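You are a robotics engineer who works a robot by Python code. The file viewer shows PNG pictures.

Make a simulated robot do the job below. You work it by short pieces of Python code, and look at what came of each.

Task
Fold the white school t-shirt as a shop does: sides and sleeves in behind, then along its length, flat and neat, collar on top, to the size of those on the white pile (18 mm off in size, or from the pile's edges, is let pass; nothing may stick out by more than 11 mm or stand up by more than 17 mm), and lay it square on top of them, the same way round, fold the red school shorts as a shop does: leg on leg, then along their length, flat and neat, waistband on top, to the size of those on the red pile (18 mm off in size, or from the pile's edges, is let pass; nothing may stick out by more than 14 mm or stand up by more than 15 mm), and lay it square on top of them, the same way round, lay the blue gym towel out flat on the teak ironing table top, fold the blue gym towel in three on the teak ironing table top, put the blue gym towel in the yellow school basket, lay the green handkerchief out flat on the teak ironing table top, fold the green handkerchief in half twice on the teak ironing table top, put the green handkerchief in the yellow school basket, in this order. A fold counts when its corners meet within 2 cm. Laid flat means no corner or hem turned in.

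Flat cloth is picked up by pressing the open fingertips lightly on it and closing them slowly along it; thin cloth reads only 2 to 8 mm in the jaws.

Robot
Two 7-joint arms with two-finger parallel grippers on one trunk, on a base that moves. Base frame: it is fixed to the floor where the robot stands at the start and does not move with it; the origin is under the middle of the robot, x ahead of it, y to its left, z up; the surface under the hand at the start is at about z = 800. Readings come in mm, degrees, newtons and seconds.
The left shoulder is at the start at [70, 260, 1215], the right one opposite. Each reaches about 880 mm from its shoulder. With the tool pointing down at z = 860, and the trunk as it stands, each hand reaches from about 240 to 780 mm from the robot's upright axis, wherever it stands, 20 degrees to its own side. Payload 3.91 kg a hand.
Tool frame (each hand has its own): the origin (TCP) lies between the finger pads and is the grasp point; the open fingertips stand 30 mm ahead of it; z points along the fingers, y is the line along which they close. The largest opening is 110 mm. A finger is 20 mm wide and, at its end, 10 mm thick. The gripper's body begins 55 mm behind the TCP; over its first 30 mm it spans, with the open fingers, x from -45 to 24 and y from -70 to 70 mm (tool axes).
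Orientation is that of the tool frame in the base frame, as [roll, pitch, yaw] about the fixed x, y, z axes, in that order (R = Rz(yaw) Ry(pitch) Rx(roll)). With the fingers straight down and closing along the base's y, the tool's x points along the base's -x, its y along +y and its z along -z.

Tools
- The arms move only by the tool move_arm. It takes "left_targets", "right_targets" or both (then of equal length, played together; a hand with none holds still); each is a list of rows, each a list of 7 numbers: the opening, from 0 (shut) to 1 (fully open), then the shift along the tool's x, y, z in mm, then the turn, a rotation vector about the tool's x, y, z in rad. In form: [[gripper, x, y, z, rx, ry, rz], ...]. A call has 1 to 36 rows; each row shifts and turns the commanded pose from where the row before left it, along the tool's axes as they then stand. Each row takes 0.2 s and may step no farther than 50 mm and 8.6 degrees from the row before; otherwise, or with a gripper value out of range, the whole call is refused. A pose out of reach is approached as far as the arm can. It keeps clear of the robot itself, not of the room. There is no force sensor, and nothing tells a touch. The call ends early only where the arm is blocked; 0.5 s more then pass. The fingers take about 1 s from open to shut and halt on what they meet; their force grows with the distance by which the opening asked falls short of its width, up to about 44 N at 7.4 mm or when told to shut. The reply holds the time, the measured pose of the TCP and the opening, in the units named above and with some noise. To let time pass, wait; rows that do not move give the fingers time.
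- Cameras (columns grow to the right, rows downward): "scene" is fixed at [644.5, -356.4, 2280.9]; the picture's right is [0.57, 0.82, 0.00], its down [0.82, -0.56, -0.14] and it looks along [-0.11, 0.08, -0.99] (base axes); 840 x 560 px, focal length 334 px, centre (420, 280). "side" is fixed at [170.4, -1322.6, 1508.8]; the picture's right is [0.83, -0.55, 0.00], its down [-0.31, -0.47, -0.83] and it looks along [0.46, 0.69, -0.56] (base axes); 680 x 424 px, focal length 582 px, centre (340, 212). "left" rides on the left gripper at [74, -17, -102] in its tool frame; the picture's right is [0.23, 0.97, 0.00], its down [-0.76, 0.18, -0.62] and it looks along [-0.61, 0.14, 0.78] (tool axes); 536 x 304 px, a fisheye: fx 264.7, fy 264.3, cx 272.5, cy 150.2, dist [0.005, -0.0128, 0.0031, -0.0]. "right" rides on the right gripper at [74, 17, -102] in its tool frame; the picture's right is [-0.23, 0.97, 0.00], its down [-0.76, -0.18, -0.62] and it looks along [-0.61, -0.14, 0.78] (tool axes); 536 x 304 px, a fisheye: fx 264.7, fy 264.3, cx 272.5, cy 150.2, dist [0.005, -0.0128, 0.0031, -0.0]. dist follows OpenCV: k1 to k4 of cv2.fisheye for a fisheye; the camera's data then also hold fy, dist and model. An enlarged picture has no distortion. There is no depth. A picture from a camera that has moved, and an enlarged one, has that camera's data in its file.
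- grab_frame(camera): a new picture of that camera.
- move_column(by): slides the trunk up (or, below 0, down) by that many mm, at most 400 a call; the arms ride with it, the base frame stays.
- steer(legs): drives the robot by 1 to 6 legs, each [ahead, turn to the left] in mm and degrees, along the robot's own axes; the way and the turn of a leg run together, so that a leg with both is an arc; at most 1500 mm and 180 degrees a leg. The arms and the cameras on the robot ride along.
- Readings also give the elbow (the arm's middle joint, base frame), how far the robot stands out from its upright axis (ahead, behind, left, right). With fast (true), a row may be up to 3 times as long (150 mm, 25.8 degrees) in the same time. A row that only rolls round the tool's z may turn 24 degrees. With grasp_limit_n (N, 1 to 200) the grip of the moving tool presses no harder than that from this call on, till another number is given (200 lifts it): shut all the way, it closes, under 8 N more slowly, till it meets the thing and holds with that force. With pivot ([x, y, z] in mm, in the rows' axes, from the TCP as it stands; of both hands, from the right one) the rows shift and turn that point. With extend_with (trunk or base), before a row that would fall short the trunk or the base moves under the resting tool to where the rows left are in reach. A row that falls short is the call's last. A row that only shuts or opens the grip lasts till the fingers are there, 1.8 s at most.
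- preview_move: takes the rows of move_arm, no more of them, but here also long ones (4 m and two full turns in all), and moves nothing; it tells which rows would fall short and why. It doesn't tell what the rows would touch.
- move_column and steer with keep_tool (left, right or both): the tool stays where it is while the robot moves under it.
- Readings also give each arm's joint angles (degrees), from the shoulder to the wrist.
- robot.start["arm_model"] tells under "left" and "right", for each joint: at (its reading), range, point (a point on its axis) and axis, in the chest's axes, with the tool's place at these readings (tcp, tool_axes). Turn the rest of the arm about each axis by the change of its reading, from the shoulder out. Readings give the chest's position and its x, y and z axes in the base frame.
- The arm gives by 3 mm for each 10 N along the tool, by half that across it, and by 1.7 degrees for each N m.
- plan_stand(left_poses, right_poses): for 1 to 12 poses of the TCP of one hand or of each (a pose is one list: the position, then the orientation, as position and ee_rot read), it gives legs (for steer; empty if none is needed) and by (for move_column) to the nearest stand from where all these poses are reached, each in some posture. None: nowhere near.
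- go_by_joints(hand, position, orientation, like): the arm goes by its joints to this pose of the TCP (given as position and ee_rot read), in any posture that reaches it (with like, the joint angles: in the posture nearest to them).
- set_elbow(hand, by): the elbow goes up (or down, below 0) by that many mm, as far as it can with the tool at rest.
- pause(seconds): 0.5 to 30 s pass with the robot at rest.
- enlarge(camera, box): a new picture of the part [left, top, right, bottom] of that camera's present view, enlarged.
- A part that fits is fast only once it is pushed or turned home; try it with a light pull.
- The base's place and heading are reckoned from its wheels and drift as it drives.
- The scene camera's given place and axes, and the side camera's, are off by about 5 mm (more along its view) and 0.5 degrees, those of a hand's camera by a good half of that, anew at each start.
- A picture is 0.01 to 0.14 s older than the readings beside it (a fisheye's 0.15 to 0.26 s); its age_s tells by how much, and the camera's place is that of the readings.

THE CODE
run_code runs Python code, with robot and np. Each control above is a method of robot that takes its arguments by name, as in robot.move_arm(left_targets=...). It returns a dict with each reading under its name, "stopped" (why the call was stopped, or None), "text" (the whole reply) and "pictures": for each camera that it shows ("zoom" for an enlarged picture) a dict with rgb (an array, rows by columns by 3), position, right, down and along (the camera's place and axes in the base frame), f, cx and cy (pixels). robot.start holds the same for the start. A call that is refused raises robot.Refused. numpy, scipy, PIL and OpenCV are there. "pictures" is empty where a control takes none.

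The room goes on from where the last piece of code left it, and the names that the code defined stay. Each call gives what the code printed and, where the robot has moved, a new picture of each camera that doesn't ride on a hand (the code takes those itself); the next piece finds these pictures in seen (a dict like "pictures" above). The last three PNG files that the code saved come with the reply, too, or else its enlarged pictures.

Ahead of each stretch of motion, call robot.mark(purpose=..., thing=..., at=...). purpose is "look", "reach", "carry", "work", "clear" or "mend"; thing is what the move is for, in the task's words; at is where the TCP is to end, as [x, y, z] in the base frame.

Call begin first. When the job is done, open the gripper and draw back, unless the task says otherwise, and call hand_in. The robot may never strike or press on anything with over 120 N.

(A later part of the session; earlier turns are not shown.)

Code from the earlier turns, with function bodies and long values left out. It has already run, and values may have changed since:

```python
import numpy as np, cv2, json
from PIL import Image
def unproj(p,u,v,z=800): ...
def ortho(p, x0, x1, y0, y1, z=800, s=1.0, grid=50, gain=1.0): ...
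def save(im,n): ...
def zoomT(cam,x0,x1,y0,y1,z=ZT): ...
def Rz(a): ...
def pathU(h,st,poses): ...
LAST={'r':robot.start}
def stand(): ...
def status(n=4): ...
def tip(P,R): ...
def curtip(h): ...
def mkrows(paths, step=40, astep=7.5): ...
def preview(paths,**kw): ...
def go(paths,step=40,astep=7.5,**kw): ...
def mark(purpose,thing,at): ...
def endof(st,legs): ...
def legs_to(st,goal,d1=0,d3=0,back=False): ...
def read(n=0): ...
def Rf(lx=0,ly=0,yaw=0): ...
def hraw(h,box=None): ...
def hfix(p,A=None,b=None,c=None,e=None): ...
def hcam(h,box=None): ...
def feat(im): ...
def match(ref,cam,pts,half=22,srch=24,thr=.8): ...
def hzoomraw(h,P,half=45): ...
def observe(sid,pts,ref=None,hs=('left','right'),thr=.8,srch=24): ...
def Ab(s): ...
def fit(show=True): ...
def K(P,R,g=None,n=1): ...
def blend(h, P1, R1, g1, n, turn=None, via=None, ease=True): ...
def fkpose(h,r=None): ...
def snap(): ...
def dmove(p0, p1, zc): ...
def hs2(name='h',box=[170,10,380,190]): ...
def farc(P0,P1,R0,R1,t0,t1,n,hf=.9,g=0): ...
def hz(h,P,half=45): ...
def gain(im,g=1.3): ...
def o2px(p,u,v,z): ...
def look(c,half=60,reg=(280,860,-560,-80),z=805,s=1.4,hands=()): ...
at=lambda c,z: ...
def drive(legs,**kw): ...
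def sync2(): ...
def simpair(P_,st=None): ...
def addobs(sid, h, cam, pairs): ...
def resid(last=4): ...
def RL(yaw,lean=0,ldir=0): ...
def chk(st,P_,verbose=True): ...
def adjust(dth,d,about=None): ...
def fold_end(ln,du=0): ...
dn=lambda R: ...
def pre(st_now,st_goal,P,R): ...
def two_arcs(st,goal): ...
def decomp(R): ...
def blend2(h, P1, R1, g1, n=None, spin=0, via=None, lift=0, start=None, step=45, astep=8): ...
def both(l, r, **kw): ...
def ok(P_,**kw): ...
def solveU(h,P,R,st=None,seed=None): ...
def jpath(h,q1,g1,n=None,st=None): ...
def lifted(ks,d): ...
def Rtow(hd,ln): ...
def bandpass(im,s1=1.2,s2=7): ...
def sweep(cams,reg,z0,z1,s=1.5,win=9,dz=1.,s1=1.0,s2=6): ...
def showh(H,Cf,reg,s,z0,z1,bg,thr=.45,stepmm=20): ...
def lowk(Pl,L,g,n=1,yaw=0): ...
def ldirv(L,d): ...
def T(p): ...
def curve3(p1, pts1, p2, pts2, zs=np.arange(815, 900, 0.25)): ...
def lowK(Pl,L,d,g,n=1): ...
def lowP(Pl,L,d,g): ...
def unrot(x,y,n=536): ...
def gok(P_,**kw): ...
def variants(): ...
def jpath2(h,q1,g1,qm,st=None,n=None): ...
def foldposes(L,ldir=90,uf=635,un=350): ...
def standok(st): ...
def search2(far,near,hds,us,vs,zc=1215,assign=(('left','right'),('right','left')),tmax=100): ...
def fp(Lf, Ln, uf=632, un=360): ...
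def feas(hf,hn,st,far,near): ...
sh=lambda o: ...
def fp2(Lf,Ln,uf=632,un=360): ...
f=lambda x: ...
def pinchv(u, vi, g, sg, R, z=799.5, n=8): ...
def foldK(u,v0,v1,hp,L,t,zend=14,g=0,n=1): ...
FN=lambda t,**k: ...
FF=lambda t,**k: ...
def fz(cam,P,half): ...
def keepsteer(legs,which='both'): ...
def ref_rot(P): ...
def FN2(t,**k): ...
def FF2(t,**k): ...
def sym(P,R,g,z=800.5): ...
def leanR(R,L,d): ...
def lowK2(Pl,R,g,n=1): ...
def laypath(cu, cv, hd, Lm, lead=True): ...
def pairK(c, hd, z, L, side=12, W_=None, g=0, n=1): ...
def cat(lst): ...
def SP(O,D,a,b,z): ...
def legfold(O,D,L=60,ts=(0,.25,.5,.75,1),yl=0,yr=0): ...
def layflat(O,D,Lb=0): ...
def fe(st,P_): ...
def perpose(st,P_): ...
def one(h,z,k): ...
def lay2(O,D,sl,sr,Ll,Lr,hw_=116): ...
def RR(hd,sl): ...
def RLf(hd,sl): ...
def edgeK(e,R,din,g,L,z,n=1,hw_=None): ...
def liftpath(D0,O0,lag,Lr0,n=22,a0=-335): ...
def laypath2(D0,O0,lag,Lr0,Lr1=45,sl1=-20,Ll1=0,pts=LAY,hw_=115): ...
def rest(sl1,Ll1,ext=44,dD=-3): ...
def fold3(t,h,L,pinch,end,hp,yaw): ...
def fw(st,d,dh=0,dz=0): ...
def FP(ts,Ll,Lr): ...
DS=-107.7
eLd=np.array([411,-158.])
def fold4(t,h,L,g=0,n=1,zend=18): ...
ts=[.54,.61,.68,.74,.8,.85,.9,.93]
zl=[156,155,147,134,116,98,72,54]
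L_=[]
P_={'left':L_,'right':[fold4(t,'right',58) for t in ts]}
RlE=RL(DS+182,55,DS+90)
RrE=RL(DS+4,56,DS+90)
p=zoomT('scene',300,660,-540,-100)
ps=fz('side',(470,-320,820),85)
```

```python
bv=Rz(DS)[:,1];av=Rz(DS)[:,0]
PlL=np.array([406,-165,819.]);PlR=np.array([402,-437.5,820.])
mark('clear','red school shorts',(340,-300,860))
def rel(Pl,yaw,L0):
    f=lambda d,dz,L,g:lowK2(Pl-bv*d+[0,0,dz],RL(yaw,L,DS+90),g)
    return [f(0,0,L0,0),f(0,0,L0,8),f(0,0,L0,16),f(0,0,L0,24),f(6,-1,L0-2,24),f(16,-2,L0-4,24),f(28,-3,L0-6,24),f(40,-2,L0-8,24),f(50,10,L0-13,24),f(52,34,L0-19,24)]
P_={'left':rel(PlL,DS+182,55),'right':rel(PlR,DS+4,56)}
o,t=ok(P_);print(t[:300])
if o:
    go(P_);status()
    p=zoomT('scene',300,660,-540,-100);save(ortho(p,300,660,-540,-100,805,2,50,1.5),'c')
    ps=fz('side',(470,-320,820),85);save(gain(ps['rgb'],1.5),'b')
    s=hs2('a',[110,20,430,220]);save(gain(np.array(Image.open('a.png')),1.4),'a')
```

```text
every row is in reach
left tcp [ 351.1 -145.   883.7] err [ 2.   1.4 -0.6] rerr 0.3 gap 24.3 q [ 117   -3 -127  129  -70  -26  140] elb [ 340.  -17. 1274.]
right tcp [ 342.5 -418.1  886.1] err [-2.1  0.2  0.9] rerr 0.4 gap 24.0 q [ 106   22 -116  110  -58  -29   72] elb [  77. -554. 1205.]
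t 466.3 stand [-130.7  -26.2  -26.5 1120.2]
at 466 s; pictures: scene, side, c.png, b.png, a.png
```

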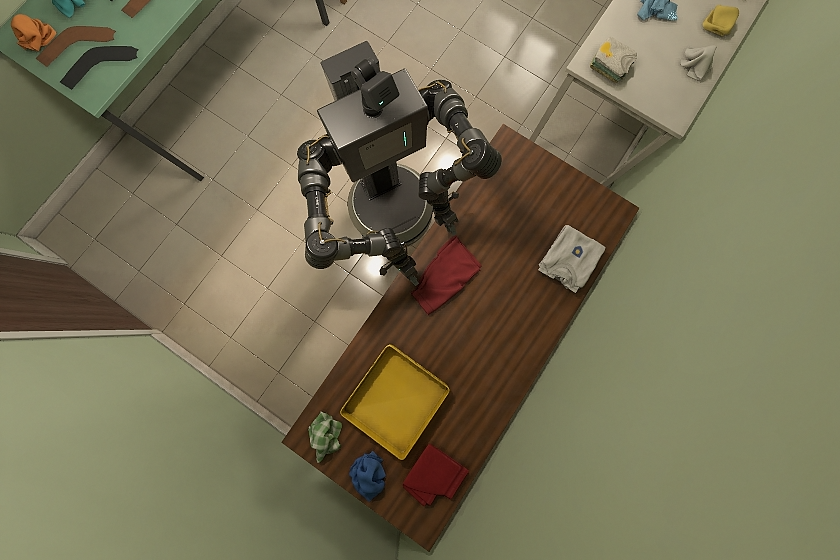

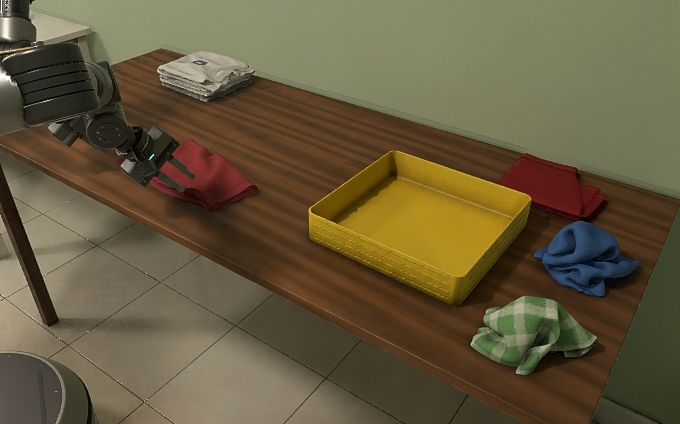

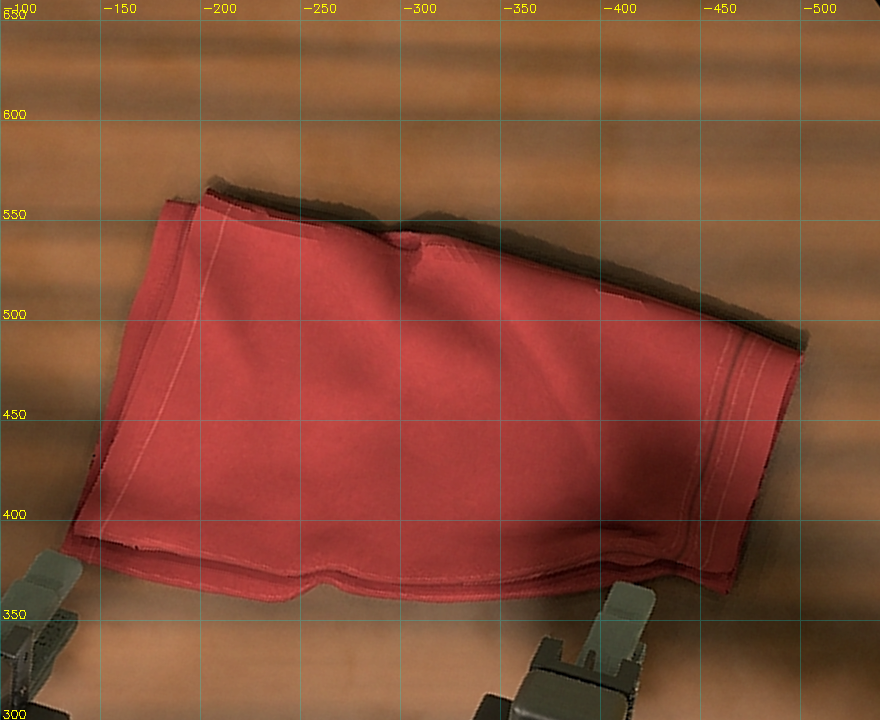

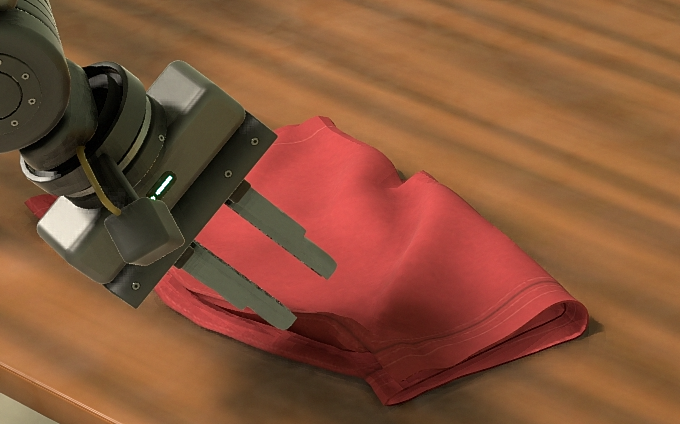

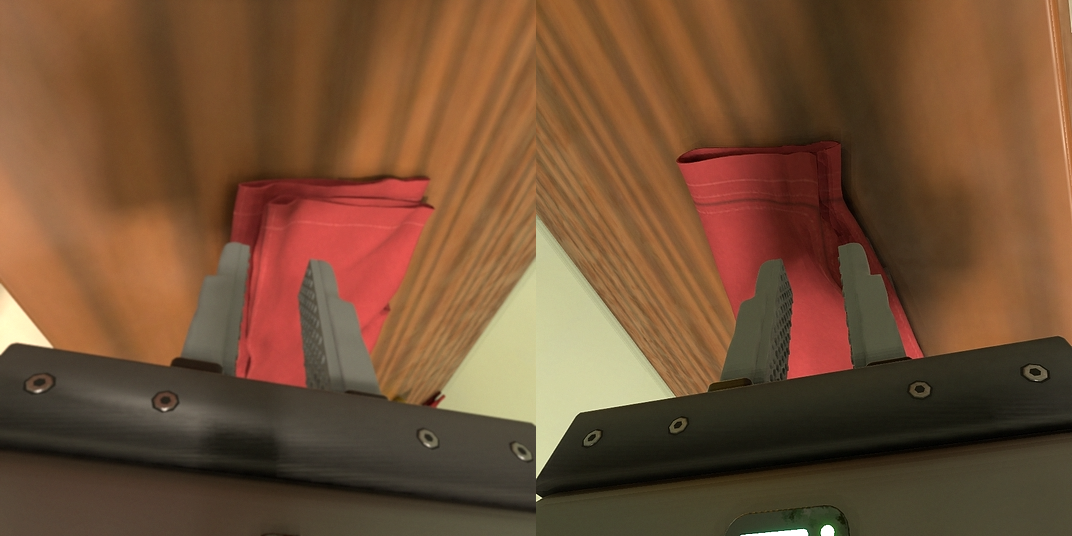

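```python
st=stand();print(np.round(st))
refS=zoomT('scene',300,660,-540,-100)
def okJ7(h,st,P,R):
    A=pathU(h,st,[K(P,R)[:2]]);return [int(np.degrees(Q[0][6])) for Q in A][:1]
cand=[]
for hd in(-36,-44,-52):
    for cx,cy in((420,40),(430,100),(460,70),(470,130)):
        b=np.array([455,-290])-Rz(hd)[:2,:2]@[cx,cy];s_=(b[0],b[1],hd,1180)
        P_={'left':[K((528,-316,803),RL(-18,5,162))],'right':[K((380,-268,803),RL(172,15,-8))]}
        P2={'left':[K((545,-215,803),RL(-18,0,162))],'right':[K((482,-470,803),RL(172,0,-8))]}
        print(hd,cx,cy,b.round(),fe(s_,P_),okJ7('right',s_,(380,-268,803),RL(172,15,-8)),okJ7('left',s_,(528,-316,803),RL(-18,5,162)),fe(s_,P2))
```

```text
[-131.  -26.  -27. 1120.]
-36 420 40 [ 92. -75.] 89 [-163] [16] 98
-36 430 100 [  48. -118.] 88 [-166] [10] 98
-36 460 70 [ 42. -76.] 88 [-173] [7] 98
-36 470 130 [  -2. -119.] 88 [-175] [2] 98
-44 420 40 [125. -27.] 88 [-175] [24] 98
-44 430 100 [ 76. -63.] 88 [-177] [18] 98
-44 460 70 [ 75. -21.] 88 [175] [16] 98
-44 470 130 [ 27. -57.] 88 [174] [9] 98
-52 420 40 [165.  16.] 88 [171] [32] 98
-52 430 100 [111. -13.] 88 [171] [26] 98
-52 460 70 [117.  29.] 88 [163] [24] 98
-52 470 130 [63.  0.] 88 [163] [17] [3, 0]
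at 466 s; pictures: 1218_zoom.png
```

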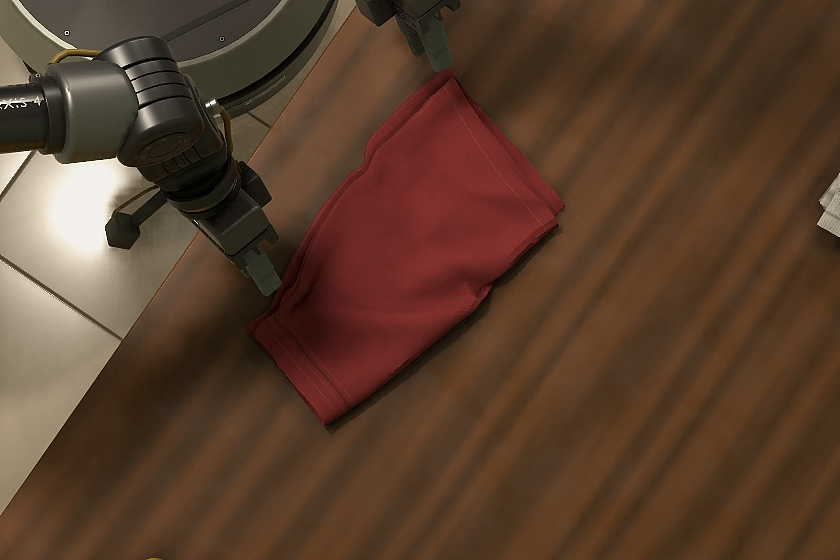

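```python
mark('reach','red school shorts',(540,-235,890))
r=robot.move_column(by=65);LAST['r']=r;sync2()
st=stand();goal=(48,-118,-36,st[3])
# hands go first to where the drive leaves them over their spots
tL=(np.array([541,-238,880.]),RL(-12,0,0));tR=(np.array([478,-478,880.]),RL(-18,0,0))
print(endof(st,[[200,-9.5]]))
pl_,rl_=pre(st,goal,*tL);pr_,rr_=pre(st,goal,*tR);print(pl_,pr_)
drive([[200,-9.5]]);status()
P_=both(dict(P1=tL[0],R1=tL[1],g1=0),dict(P1=tR[0],R1=tR[1],g1=0))
print(ok(P_)[1][:300],min(simpair(P_)),len(P_['left']))
```

```text
[  40.93 -129.24  -36.03]
[376.23 -62.78 880.  ] [ 353.56 -309.87  880.  ]
left tcp [ 500.8 -326.3  947.5] err [-0.1  0.4 -0.1] rerr 0.0 gap 24.3 q [ 117   -3 -127  129  -69  -26  139] elb [ 510. -197. 1337.]
right tcp [ 448.1 -597.6  949.8] err [-1.1  0.1  0.1] rerr 0.0 gap 24.0 q [ 105   22 -116  110  -58  -29   71] elb [ 165. -682. 1267.]
t 469.7 stand [  45.9 -132.1  -35.9 1186.7]
every row is in reach 81 15
at 470 s; pictures: scene, side
```

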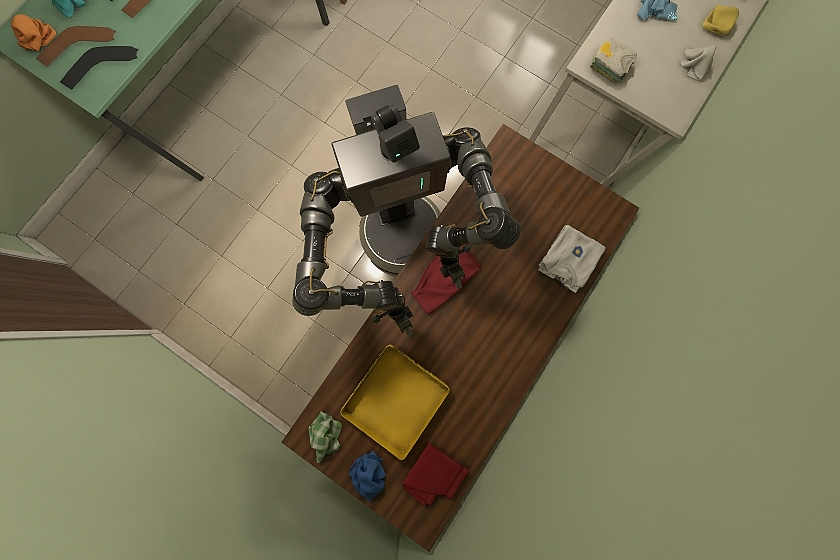

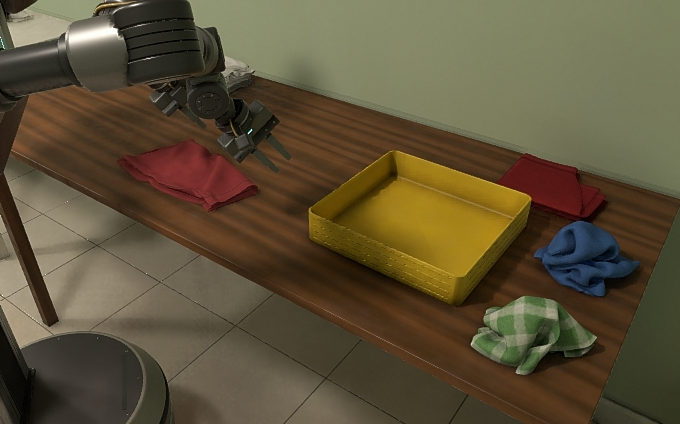

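```python
ps=fz('side',(470,-320,815),85);save(gain(ps['rgb'],1.5),'b')
gok(P_);status()
a=hcam('left');b=hcam('right');reg=(340,620,-540,-100)
save(np.vstack([np.hstack([ortho(q,*reg,806,1.6,20,1.5) for q in(a,b)]),np.hstack([ortho(refS,*reg,806,1.6,20,1.5)]*2)]),'a')
```

```text
left tcp [ 539.7 -238.   911.1] err [-1.3  0.   1.1] rerr 0.6 gap 0.1 q [ 112   25 -127  118  -57    5   21] elb [ 607.  -43. 1298.]
right tcp [ 477.6 -477.4  911.2] err [-0.4  0.6  1.2] rerr 0.1 gap 0.0 q [ 107   -3 -125   82  -57   22  -22] elb [ 273. -561. 1279.]
t 473.2 stand [  44.7 -131.   -35.9 1185.2]
at 473 s; pictures: scene, side, b.png, a.png
```

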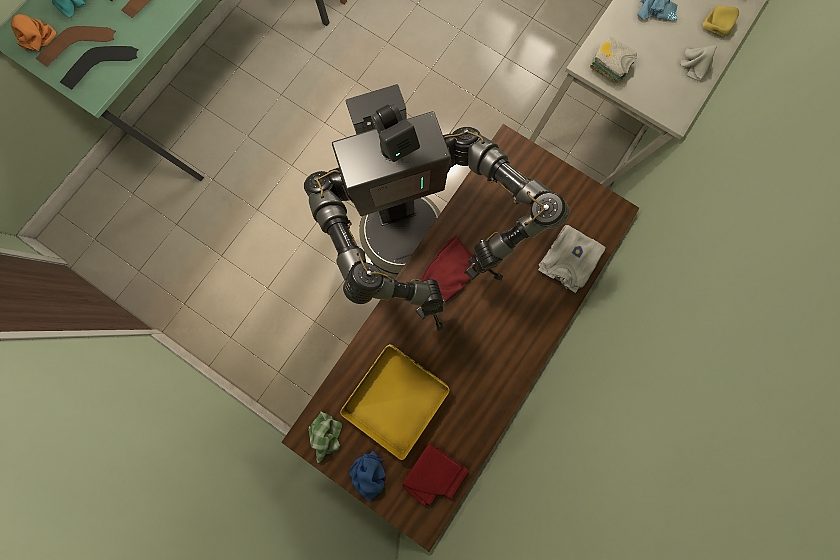

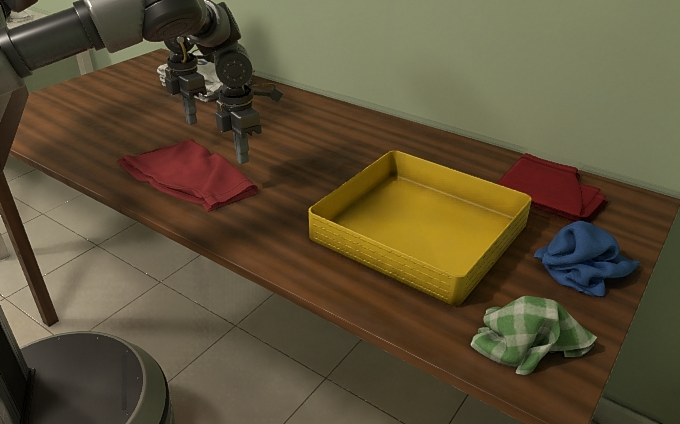

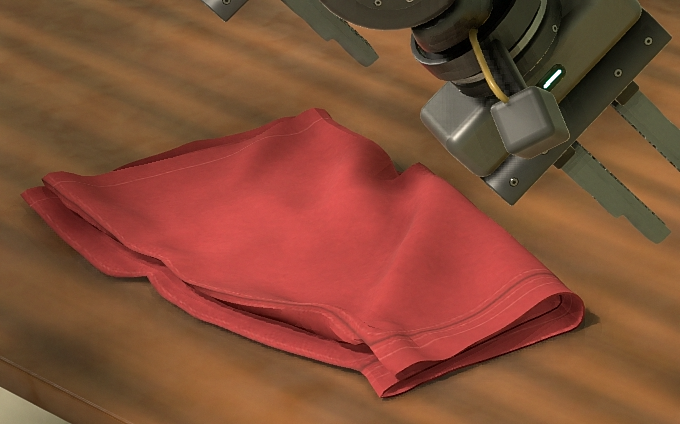

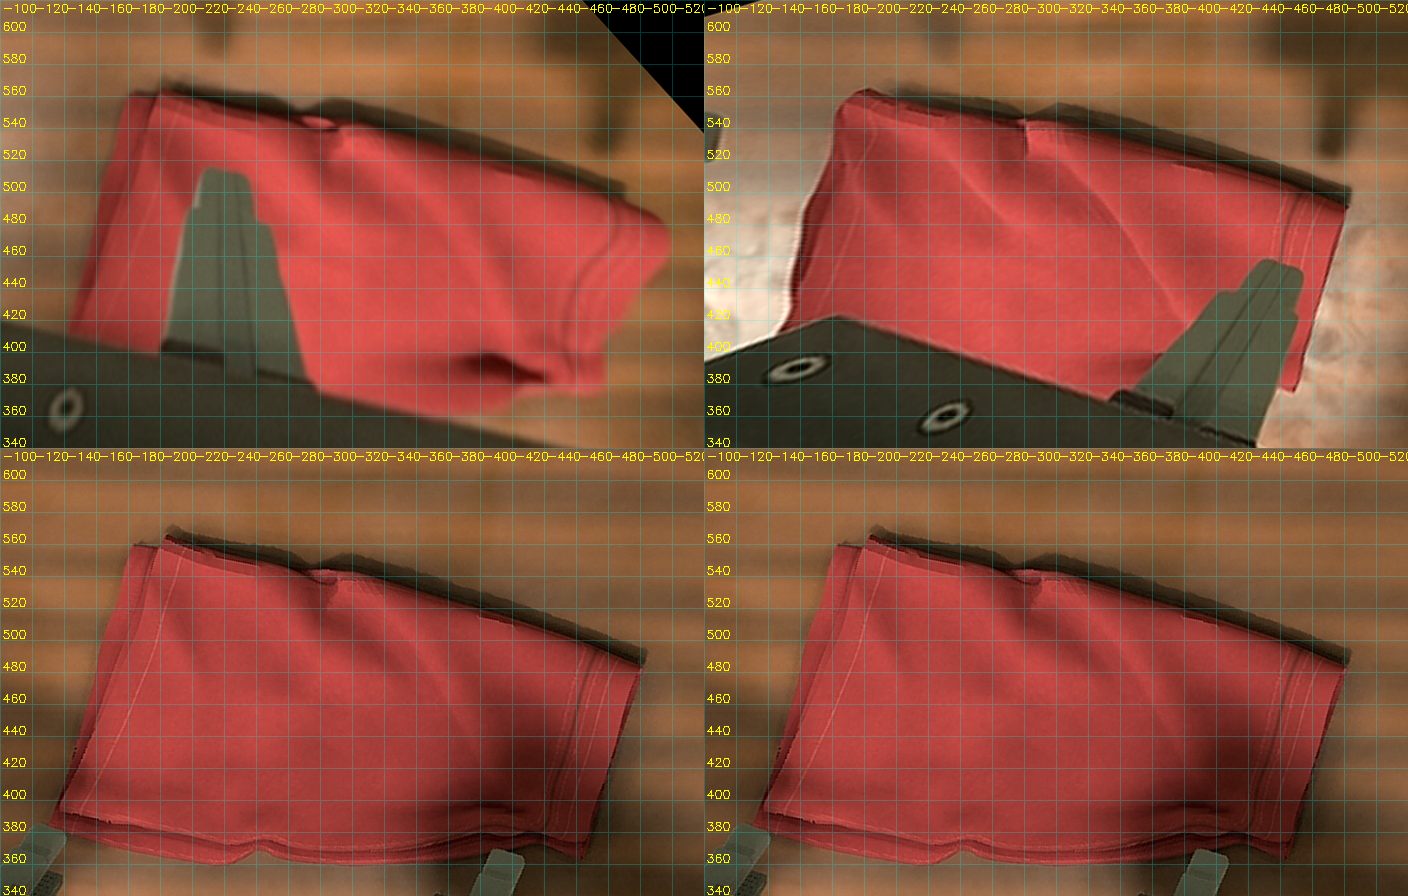

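```python
RlS=RL(-12,0,0);RrS=RL(-18,0,0);aL=np.array([546,-230.]);dL=np.array([np.cos(np.radians(84)),np.sin(np.radians(84))])
mark('work','red school shorts',(*(aL+18*dL),833))
L_=[K((*aL,z),RlS,0) for z in(855,838,826,818,810,802.3)]+[K((*(aL+17*dL),802.3),RlS,0,4)]
R_=[K((480,-481,z),RrS,0) for z in(850,828,812,804,800.3,800.3)]+[K((480,-481,800.3),RrS,0,4)]
gok({'left':L_,'right':R_});status()
s=hs2('a',[110,20,430,220]);save(gain(np.array(Image.open('a.png')),1.4),'a')
ps=fz('side',(470,-320,815),85);save(gain(ps['rgb'],1.5),'b')
save(ortho(s['left'],480,600,-340,-140,805,4,10,1.5),'c')
```

```text
left tcp [ 545.6 -215.3  834.7] err [-2.2 -2.2  2.4] rerr 0.5 gap 0.1 q [  99   29 -124  114  -60   -5   16] elb [ 626.  -29. 1220.]
right tcp [ 478.9 -479.6  835.8] err [-1.1  1.4  5.5] rerr 0.1 gap 0.0 q [  98   -4 -127   76  -55   16  -25] elb [ 283. -559. 1219.]
t 475.5 stand [  44.3 -130.7  -35.9 1184.9]
at 476 s; pictures: scene, side, a.png, b.png, c.png
```

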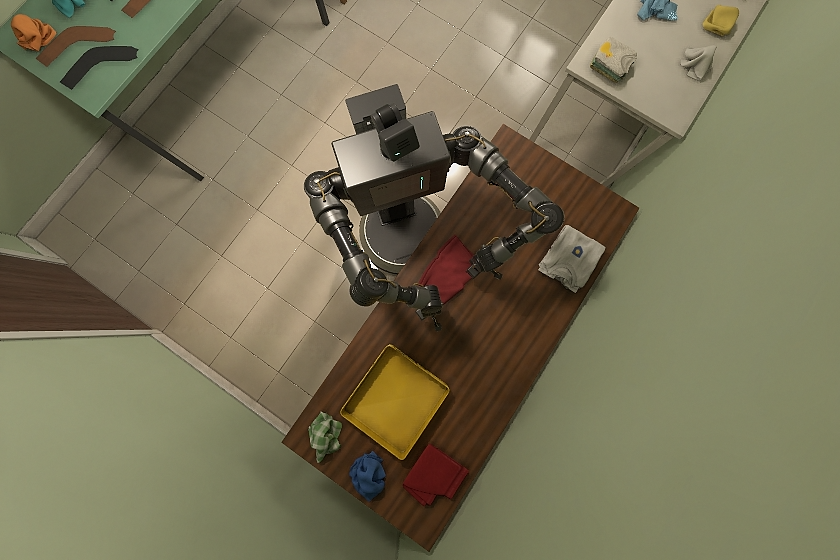

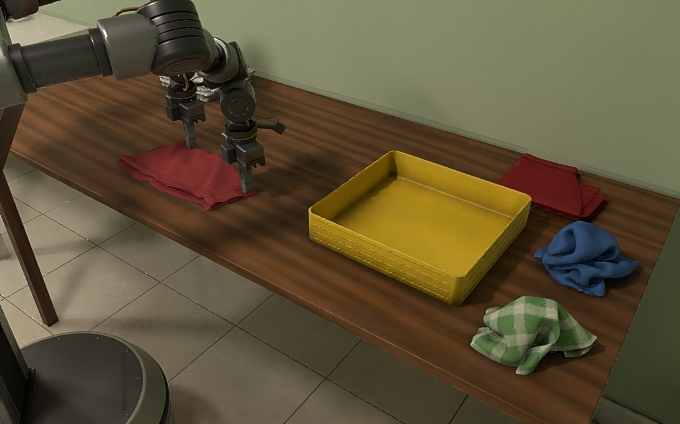

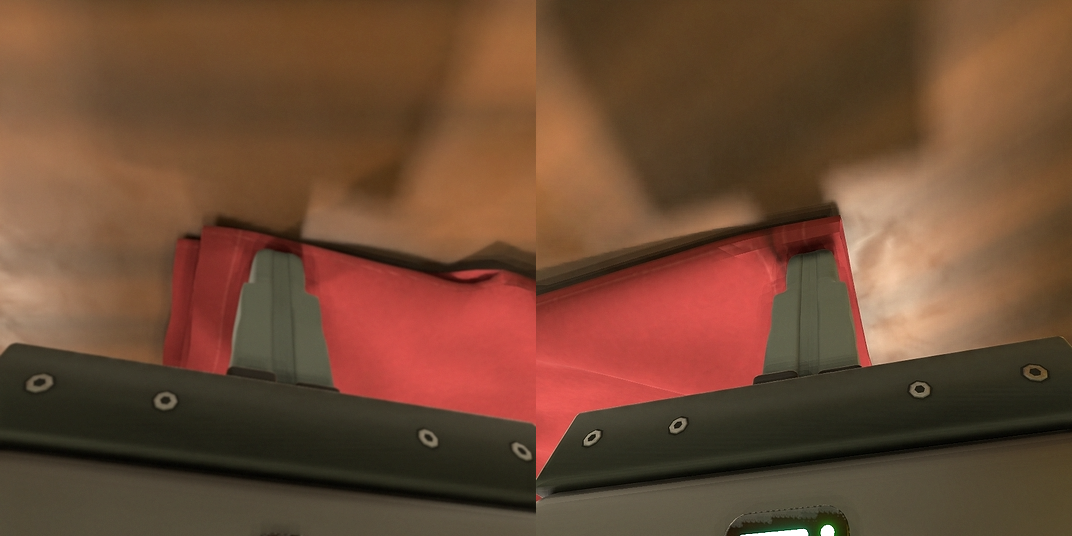

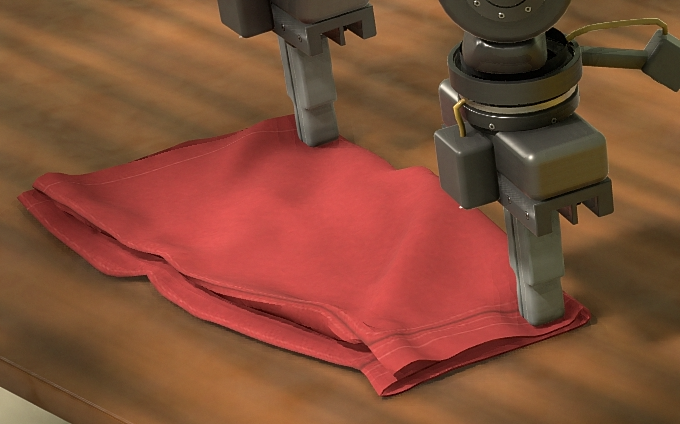

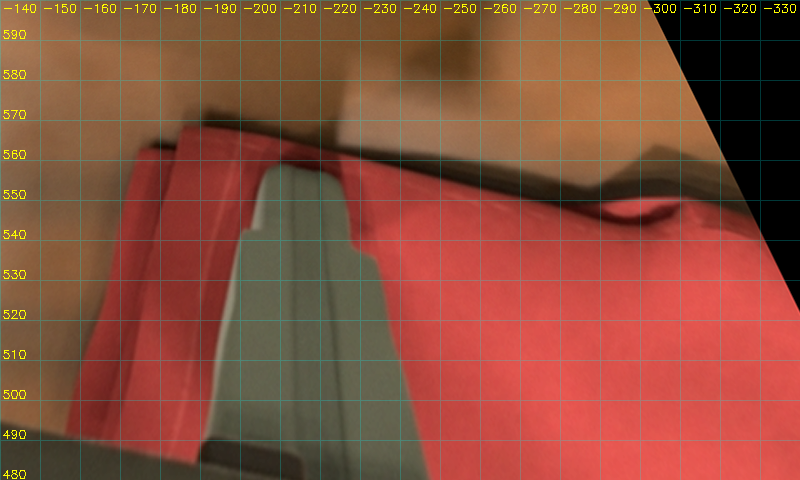

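```python
Wc=np.array(unproj(s['right'],302,215,805))[:2];print('waist end of the hinge',Wc)
DH=74.0;ah=Rz(DH)[:2,0];bh=Rz(DH)[:2,1]
Hp=Wc+193*ah;print(Hp)
cL=Hp+13*bh;RlP=RL(DH-90,8,DH+90)
cR=np.array([379,-263.]);RrP=RL(-5,20,-5)
mark('reach','red school shorts',(*cL,880))
a0=aL+21*dL
L_=[K((*a0,802.3),RlS,0),K((*a0,818),RlS,0)];R_=[K((480,-481,800.3),RrS,0),K((480,-481,820),RrS,0)]
B_=both(dict(P1=(*cL,852),R1=RlP,g1=38,lift=8,start=(np.array([*a0,818]),RlS,0)),dict(P1=(*(cR-[8,0]),852),R1=RrP,g1=42,lift=25,via=(380,-420,860),start=(np.array([480,-481,820.]),RrS,0)))
P_={'left':L_+B_['left'],'right':R_+B_['right']}
full={'left':P_['left']+[K((*cL,801),RlP,38),K((*cL,900),RlP,0)],'right':P_['right']+[K((*cR,803),RrP,42),K((*cR,900),RrP,0)]}
print(min(simpair(P_)),ok(full)[1][:400])
```

```text
waist end of the hinge [ 495.86 -503.1 ]
[ 549.06 -317.58]
64 every row is in reach
at 476 s; pictures: scene, side
```

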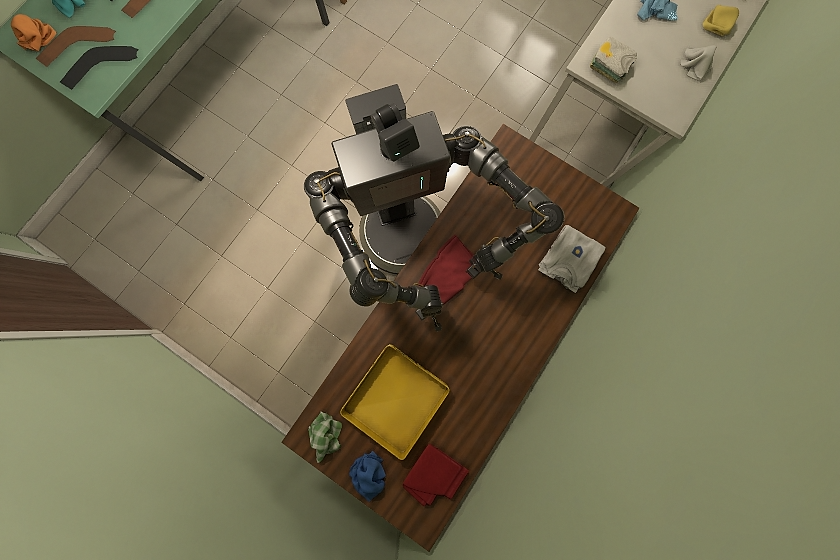

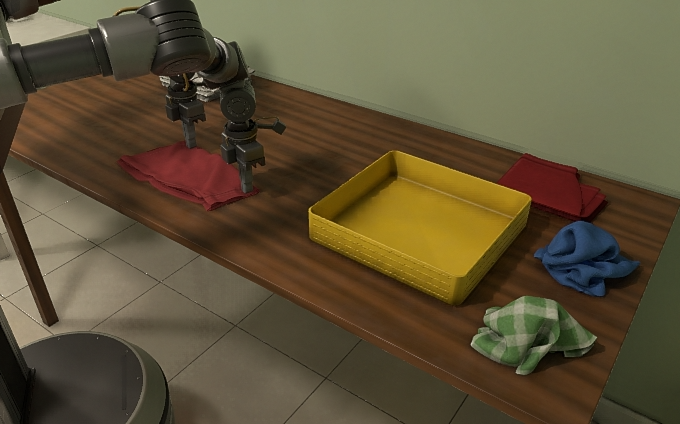

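```python
gok(P_);status()
s=hs2('a',[150,30,400,200]);save(gain(np.array(Image.open('a.png')),1.4),'a')
ps=fz('side',(440,-300,815),75);save(gain(ps['rgb'],1.5),'b')
save(np.hstack([ortho(s['left'],480,600,-370,-260,808,4.5,10,1.5),ortho(s['right'],320,440,-320,-210,802,4.5,10,1.5)]),'c')
```

```text
left tcp [ 539.  -315.6  881.9] err [-1.6 -0.5  0.2] rerr 0.4 gap 38.0 q [ 101   17 -119   96  -62   16    9] elb [ 599. -108. 1247.]
right tcp [ 358.7 -261.6  881.3] err [-2.1  0.5  1.1] rerr 0.3 gap 41.9 q [ 103  -21 -113  121  -67  -22   19] elb [ 315. -448. 1251.]
t 478.2 stand [  44.5 -130.4  -35.9 1188.9]
at 478 s; pictures: scene, side, a.png, b.png, c.png
```

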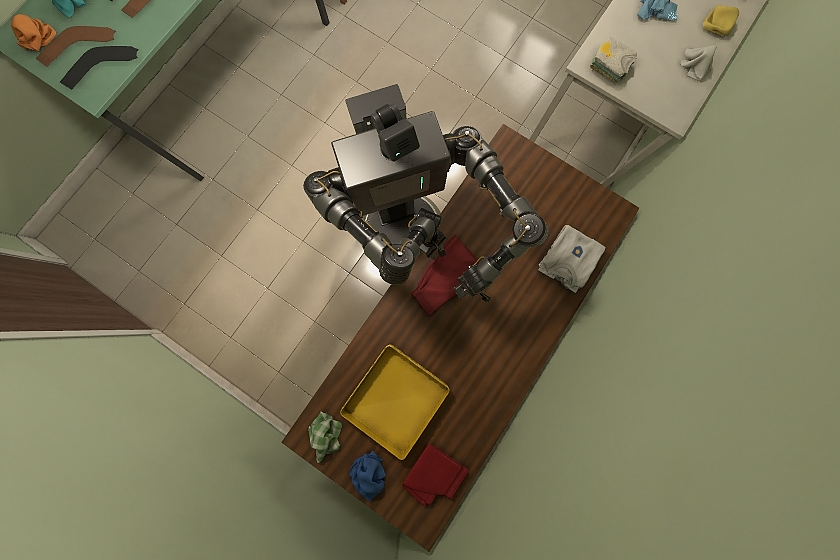

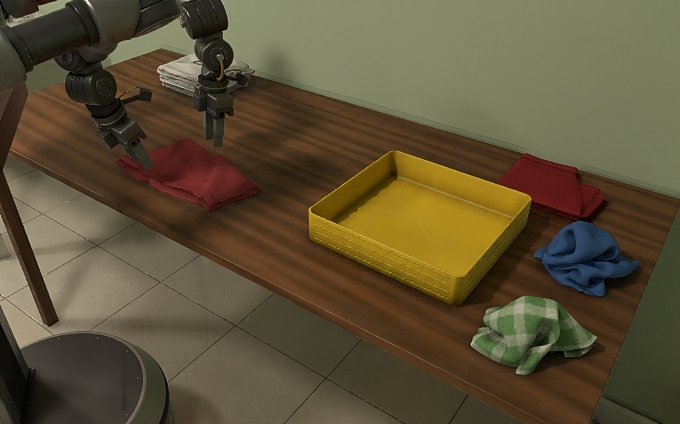

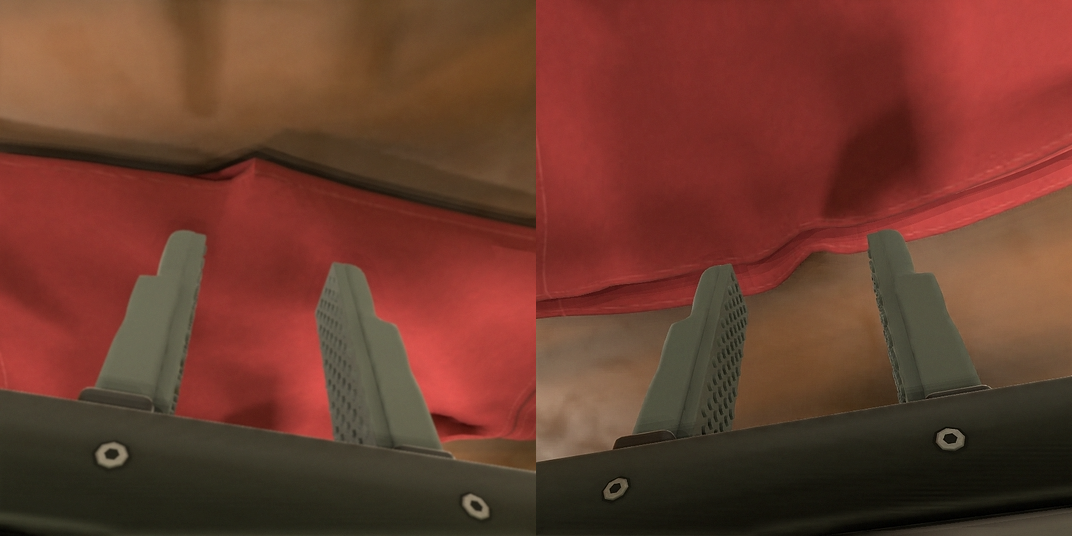

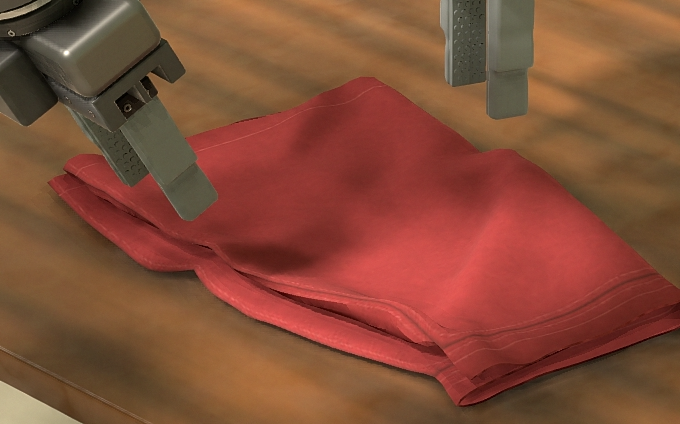

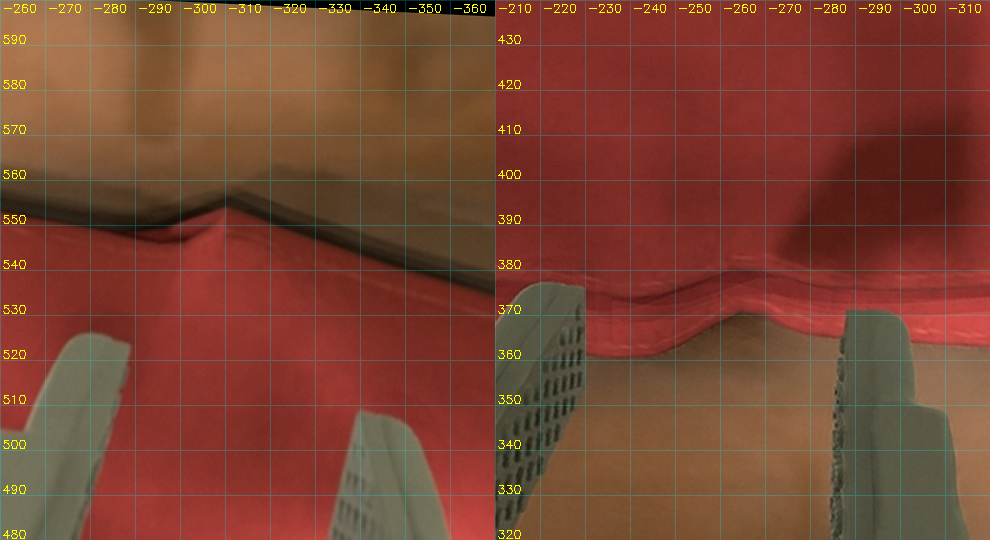

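```python
cL=np.array([539.5,-314.8]);cR=np.array([376.5,-263.5]);RrP=RL(0,20,0)
mark('reach','red school shorts',(*cR,831))
L_=[K((*cL,z),RlP,38) for z in(832,816,807,801.3)]+[K((*cL,801.3),RlP,20,5)]
R_=[K((*(cR-[3,0]),832),RL(-2,20,-2),42),K((*(cR-[3,0]),815),RrP,42),K((*(cR-[1,0]),807.5),RrP,42),K((*cR,802),RrP,42),K((*cR,802),RrP,22,5)]
gok({'left':L_,'right':R_});status()
s=hs2('a',[190,85,360,190]);save(gain(np.array(Image.open('a.png')),1.5),'a')
ps=fz('side',(400,-270,810),36);save(gain(ps['rgb'],1.6),'b')
```

```text
left tcp [ 541.5 -316.9  833.4] err [-2.  -1.   2.4] rerr 0.6 gap 19.3 q [  96   16 -121   92  -59   12    6] elb [ 600. -114. 1210.]
right tcp [ 364.  -260.5  831.9] err [-2.3  3.   1.7] rerr 0.6 gap 21.5 q [  93  -19 -116  116  -66  -29    7] elb [ 319. -468. 1191.]
t 481.7 stand [  43.7 -130.7  -35.9 1187.5]
at 482 s; pictures: scene, side, a.png, b.png
```

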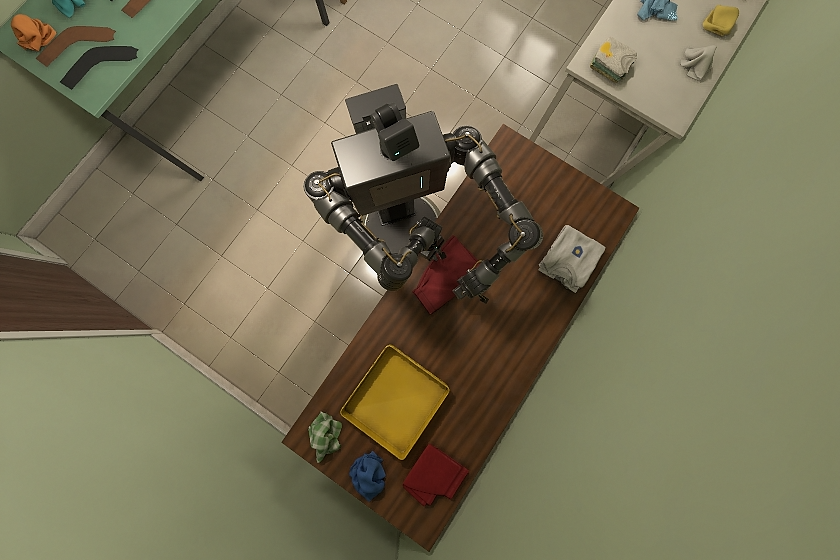

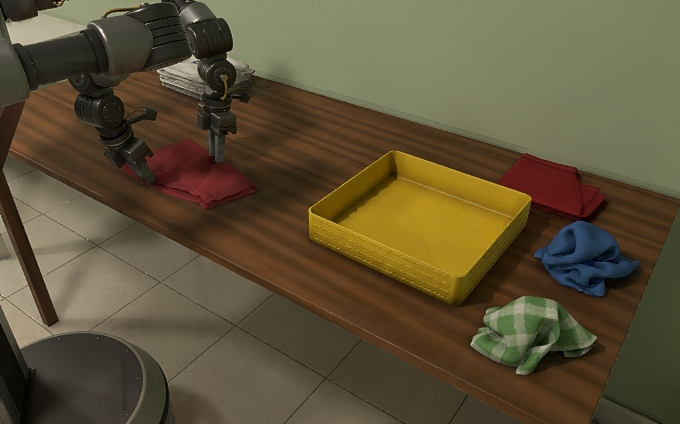

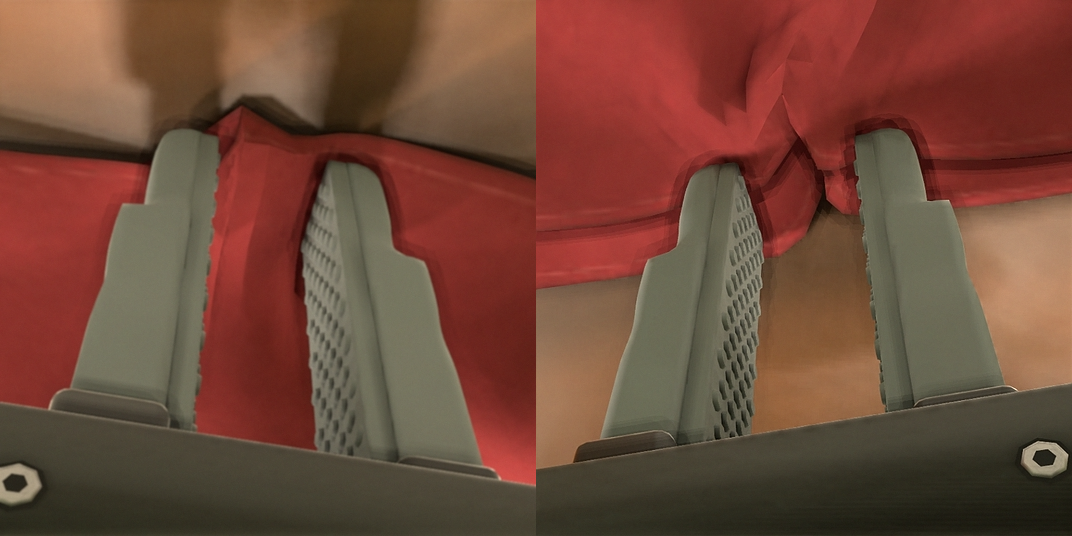

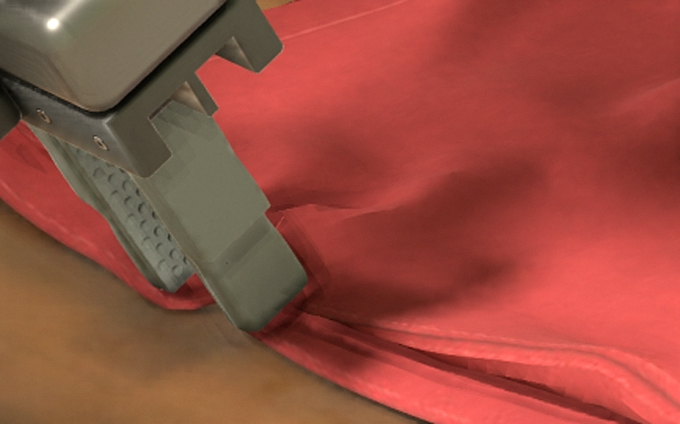

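```python
gok({'left':[K((*cL,801.3),RlP,4,4),K((*cL,802.3),RlP,0,2)],'right':[K((*(cR+[2,0]),802),RrP,4,4),K((*(cR+[2,0]),803),RrP,0,2)]});status()
mark('carry','red school shorts',(*((cL+cR)/2),875))
gok({'left':[K((*cL,z),RlP,0) for z in(813,828,845)],'right':[K((*(cR+[2.5,0]),813),RL(-3,19,-3),0),K((*(cR+[3,-1]),828),RL(-8,17,-8),0),K((*(cR+[3,-2]),845),RL(-13,15,-13),0)]});status()
s=hs2('a',[150,30,400,200]);save(gain(np.array(Image.open('a.png')),1.5),'a')
ps=fz('side',(430,-300,820),70);save(gain(ps['rgb'],1.6),'b')
```

```text
left tcp [ 541.8 -316.9  833.5] err [-1.7 -0.9  1.5] rerr 0.2 gap 7.5 q [  96   16 -121   92  -59   13    6] elb [ 602. -117. 1211.]
right tcp [ 365.  -261.5  833.5] err [-3.2  2.   2.3] rerr 0.3 gap 0.0 q [  93  -19 -116  116  -66  -29    6] elb [ 319. -468. 1191.]
t 484.5 stand [  43.9 -130.5  -35.9 1187.4]
left tcp [ 542.8 -315.5  875. ] err [-0.7  0.4  0.3] rerr 0.2 gap 6.2 q [ 100   17 -119   95  -62   16    7] elb [ 602. -111. 1242.]
right tcp [ 371.2 -262.4  874.7] err [-0.8  1.4  0.7] rerr 0.3 gap 0.0 q [  98  -20 -109  114  -72  -16   20] elb [ 318. -458. 1227.]
t 485.6 stand [  44.1 -130.8  -35.9 1187.2]
at 486 s; pictures: scene, side, a.png, b.png
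```

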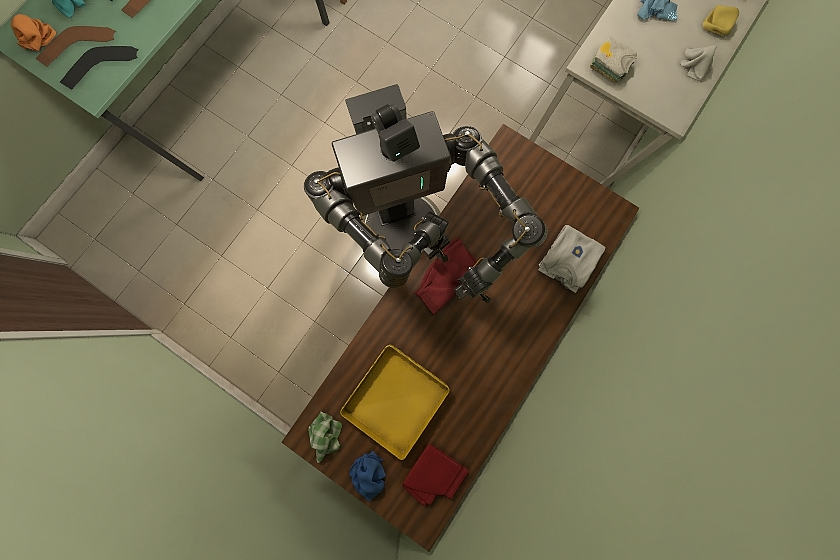

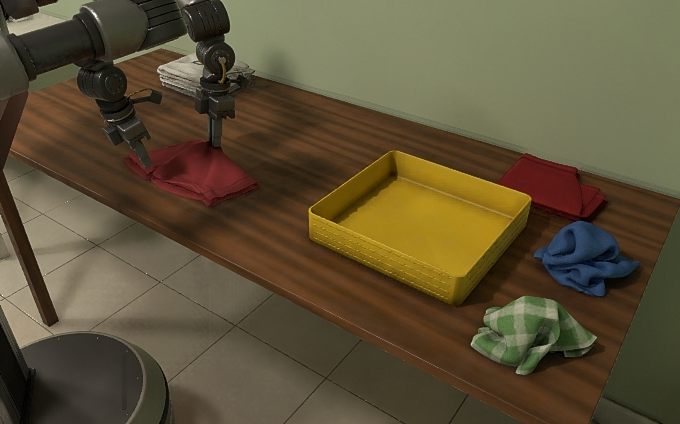

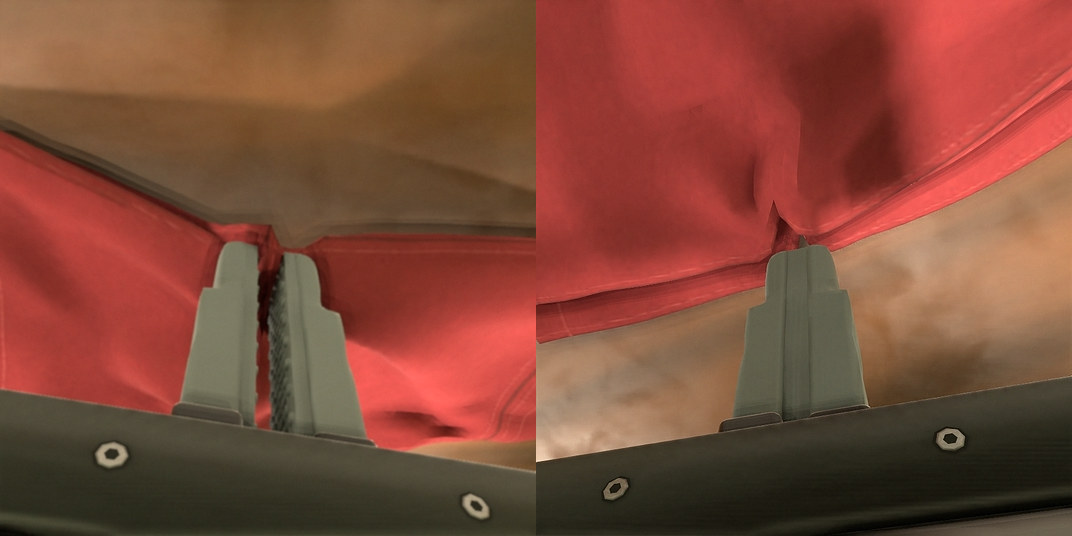

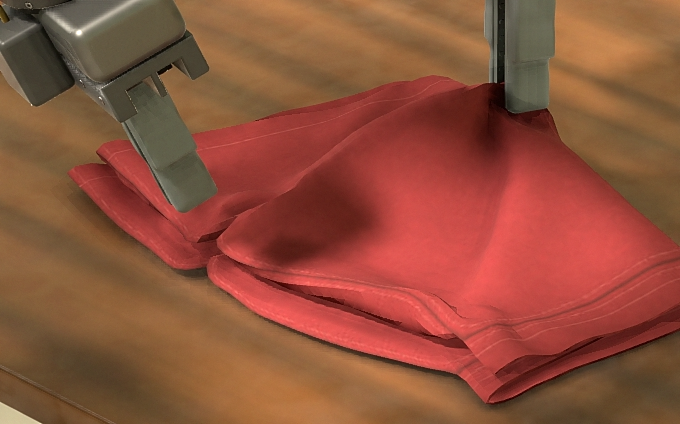

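```python
pr=hcam('right',[170,20,370,170]);z1=fz('side',(410,-272,815),28)
save(np.hstack([gain(pr['rgb'],1.6),cv2.resize(ortho(pr,340,480,-340,-200,812,4,10,1.6),(536,536))]),'a');save(gain(z1['rgb'],1.8),'b')
p=zoomT('scene',330,600,-460,-140);save(ortho(p,330,600,-460,-140,808,2.6,20,1.7),'c')
```

```text
at 486 s; pictures: a.png, b.png, c.png
```

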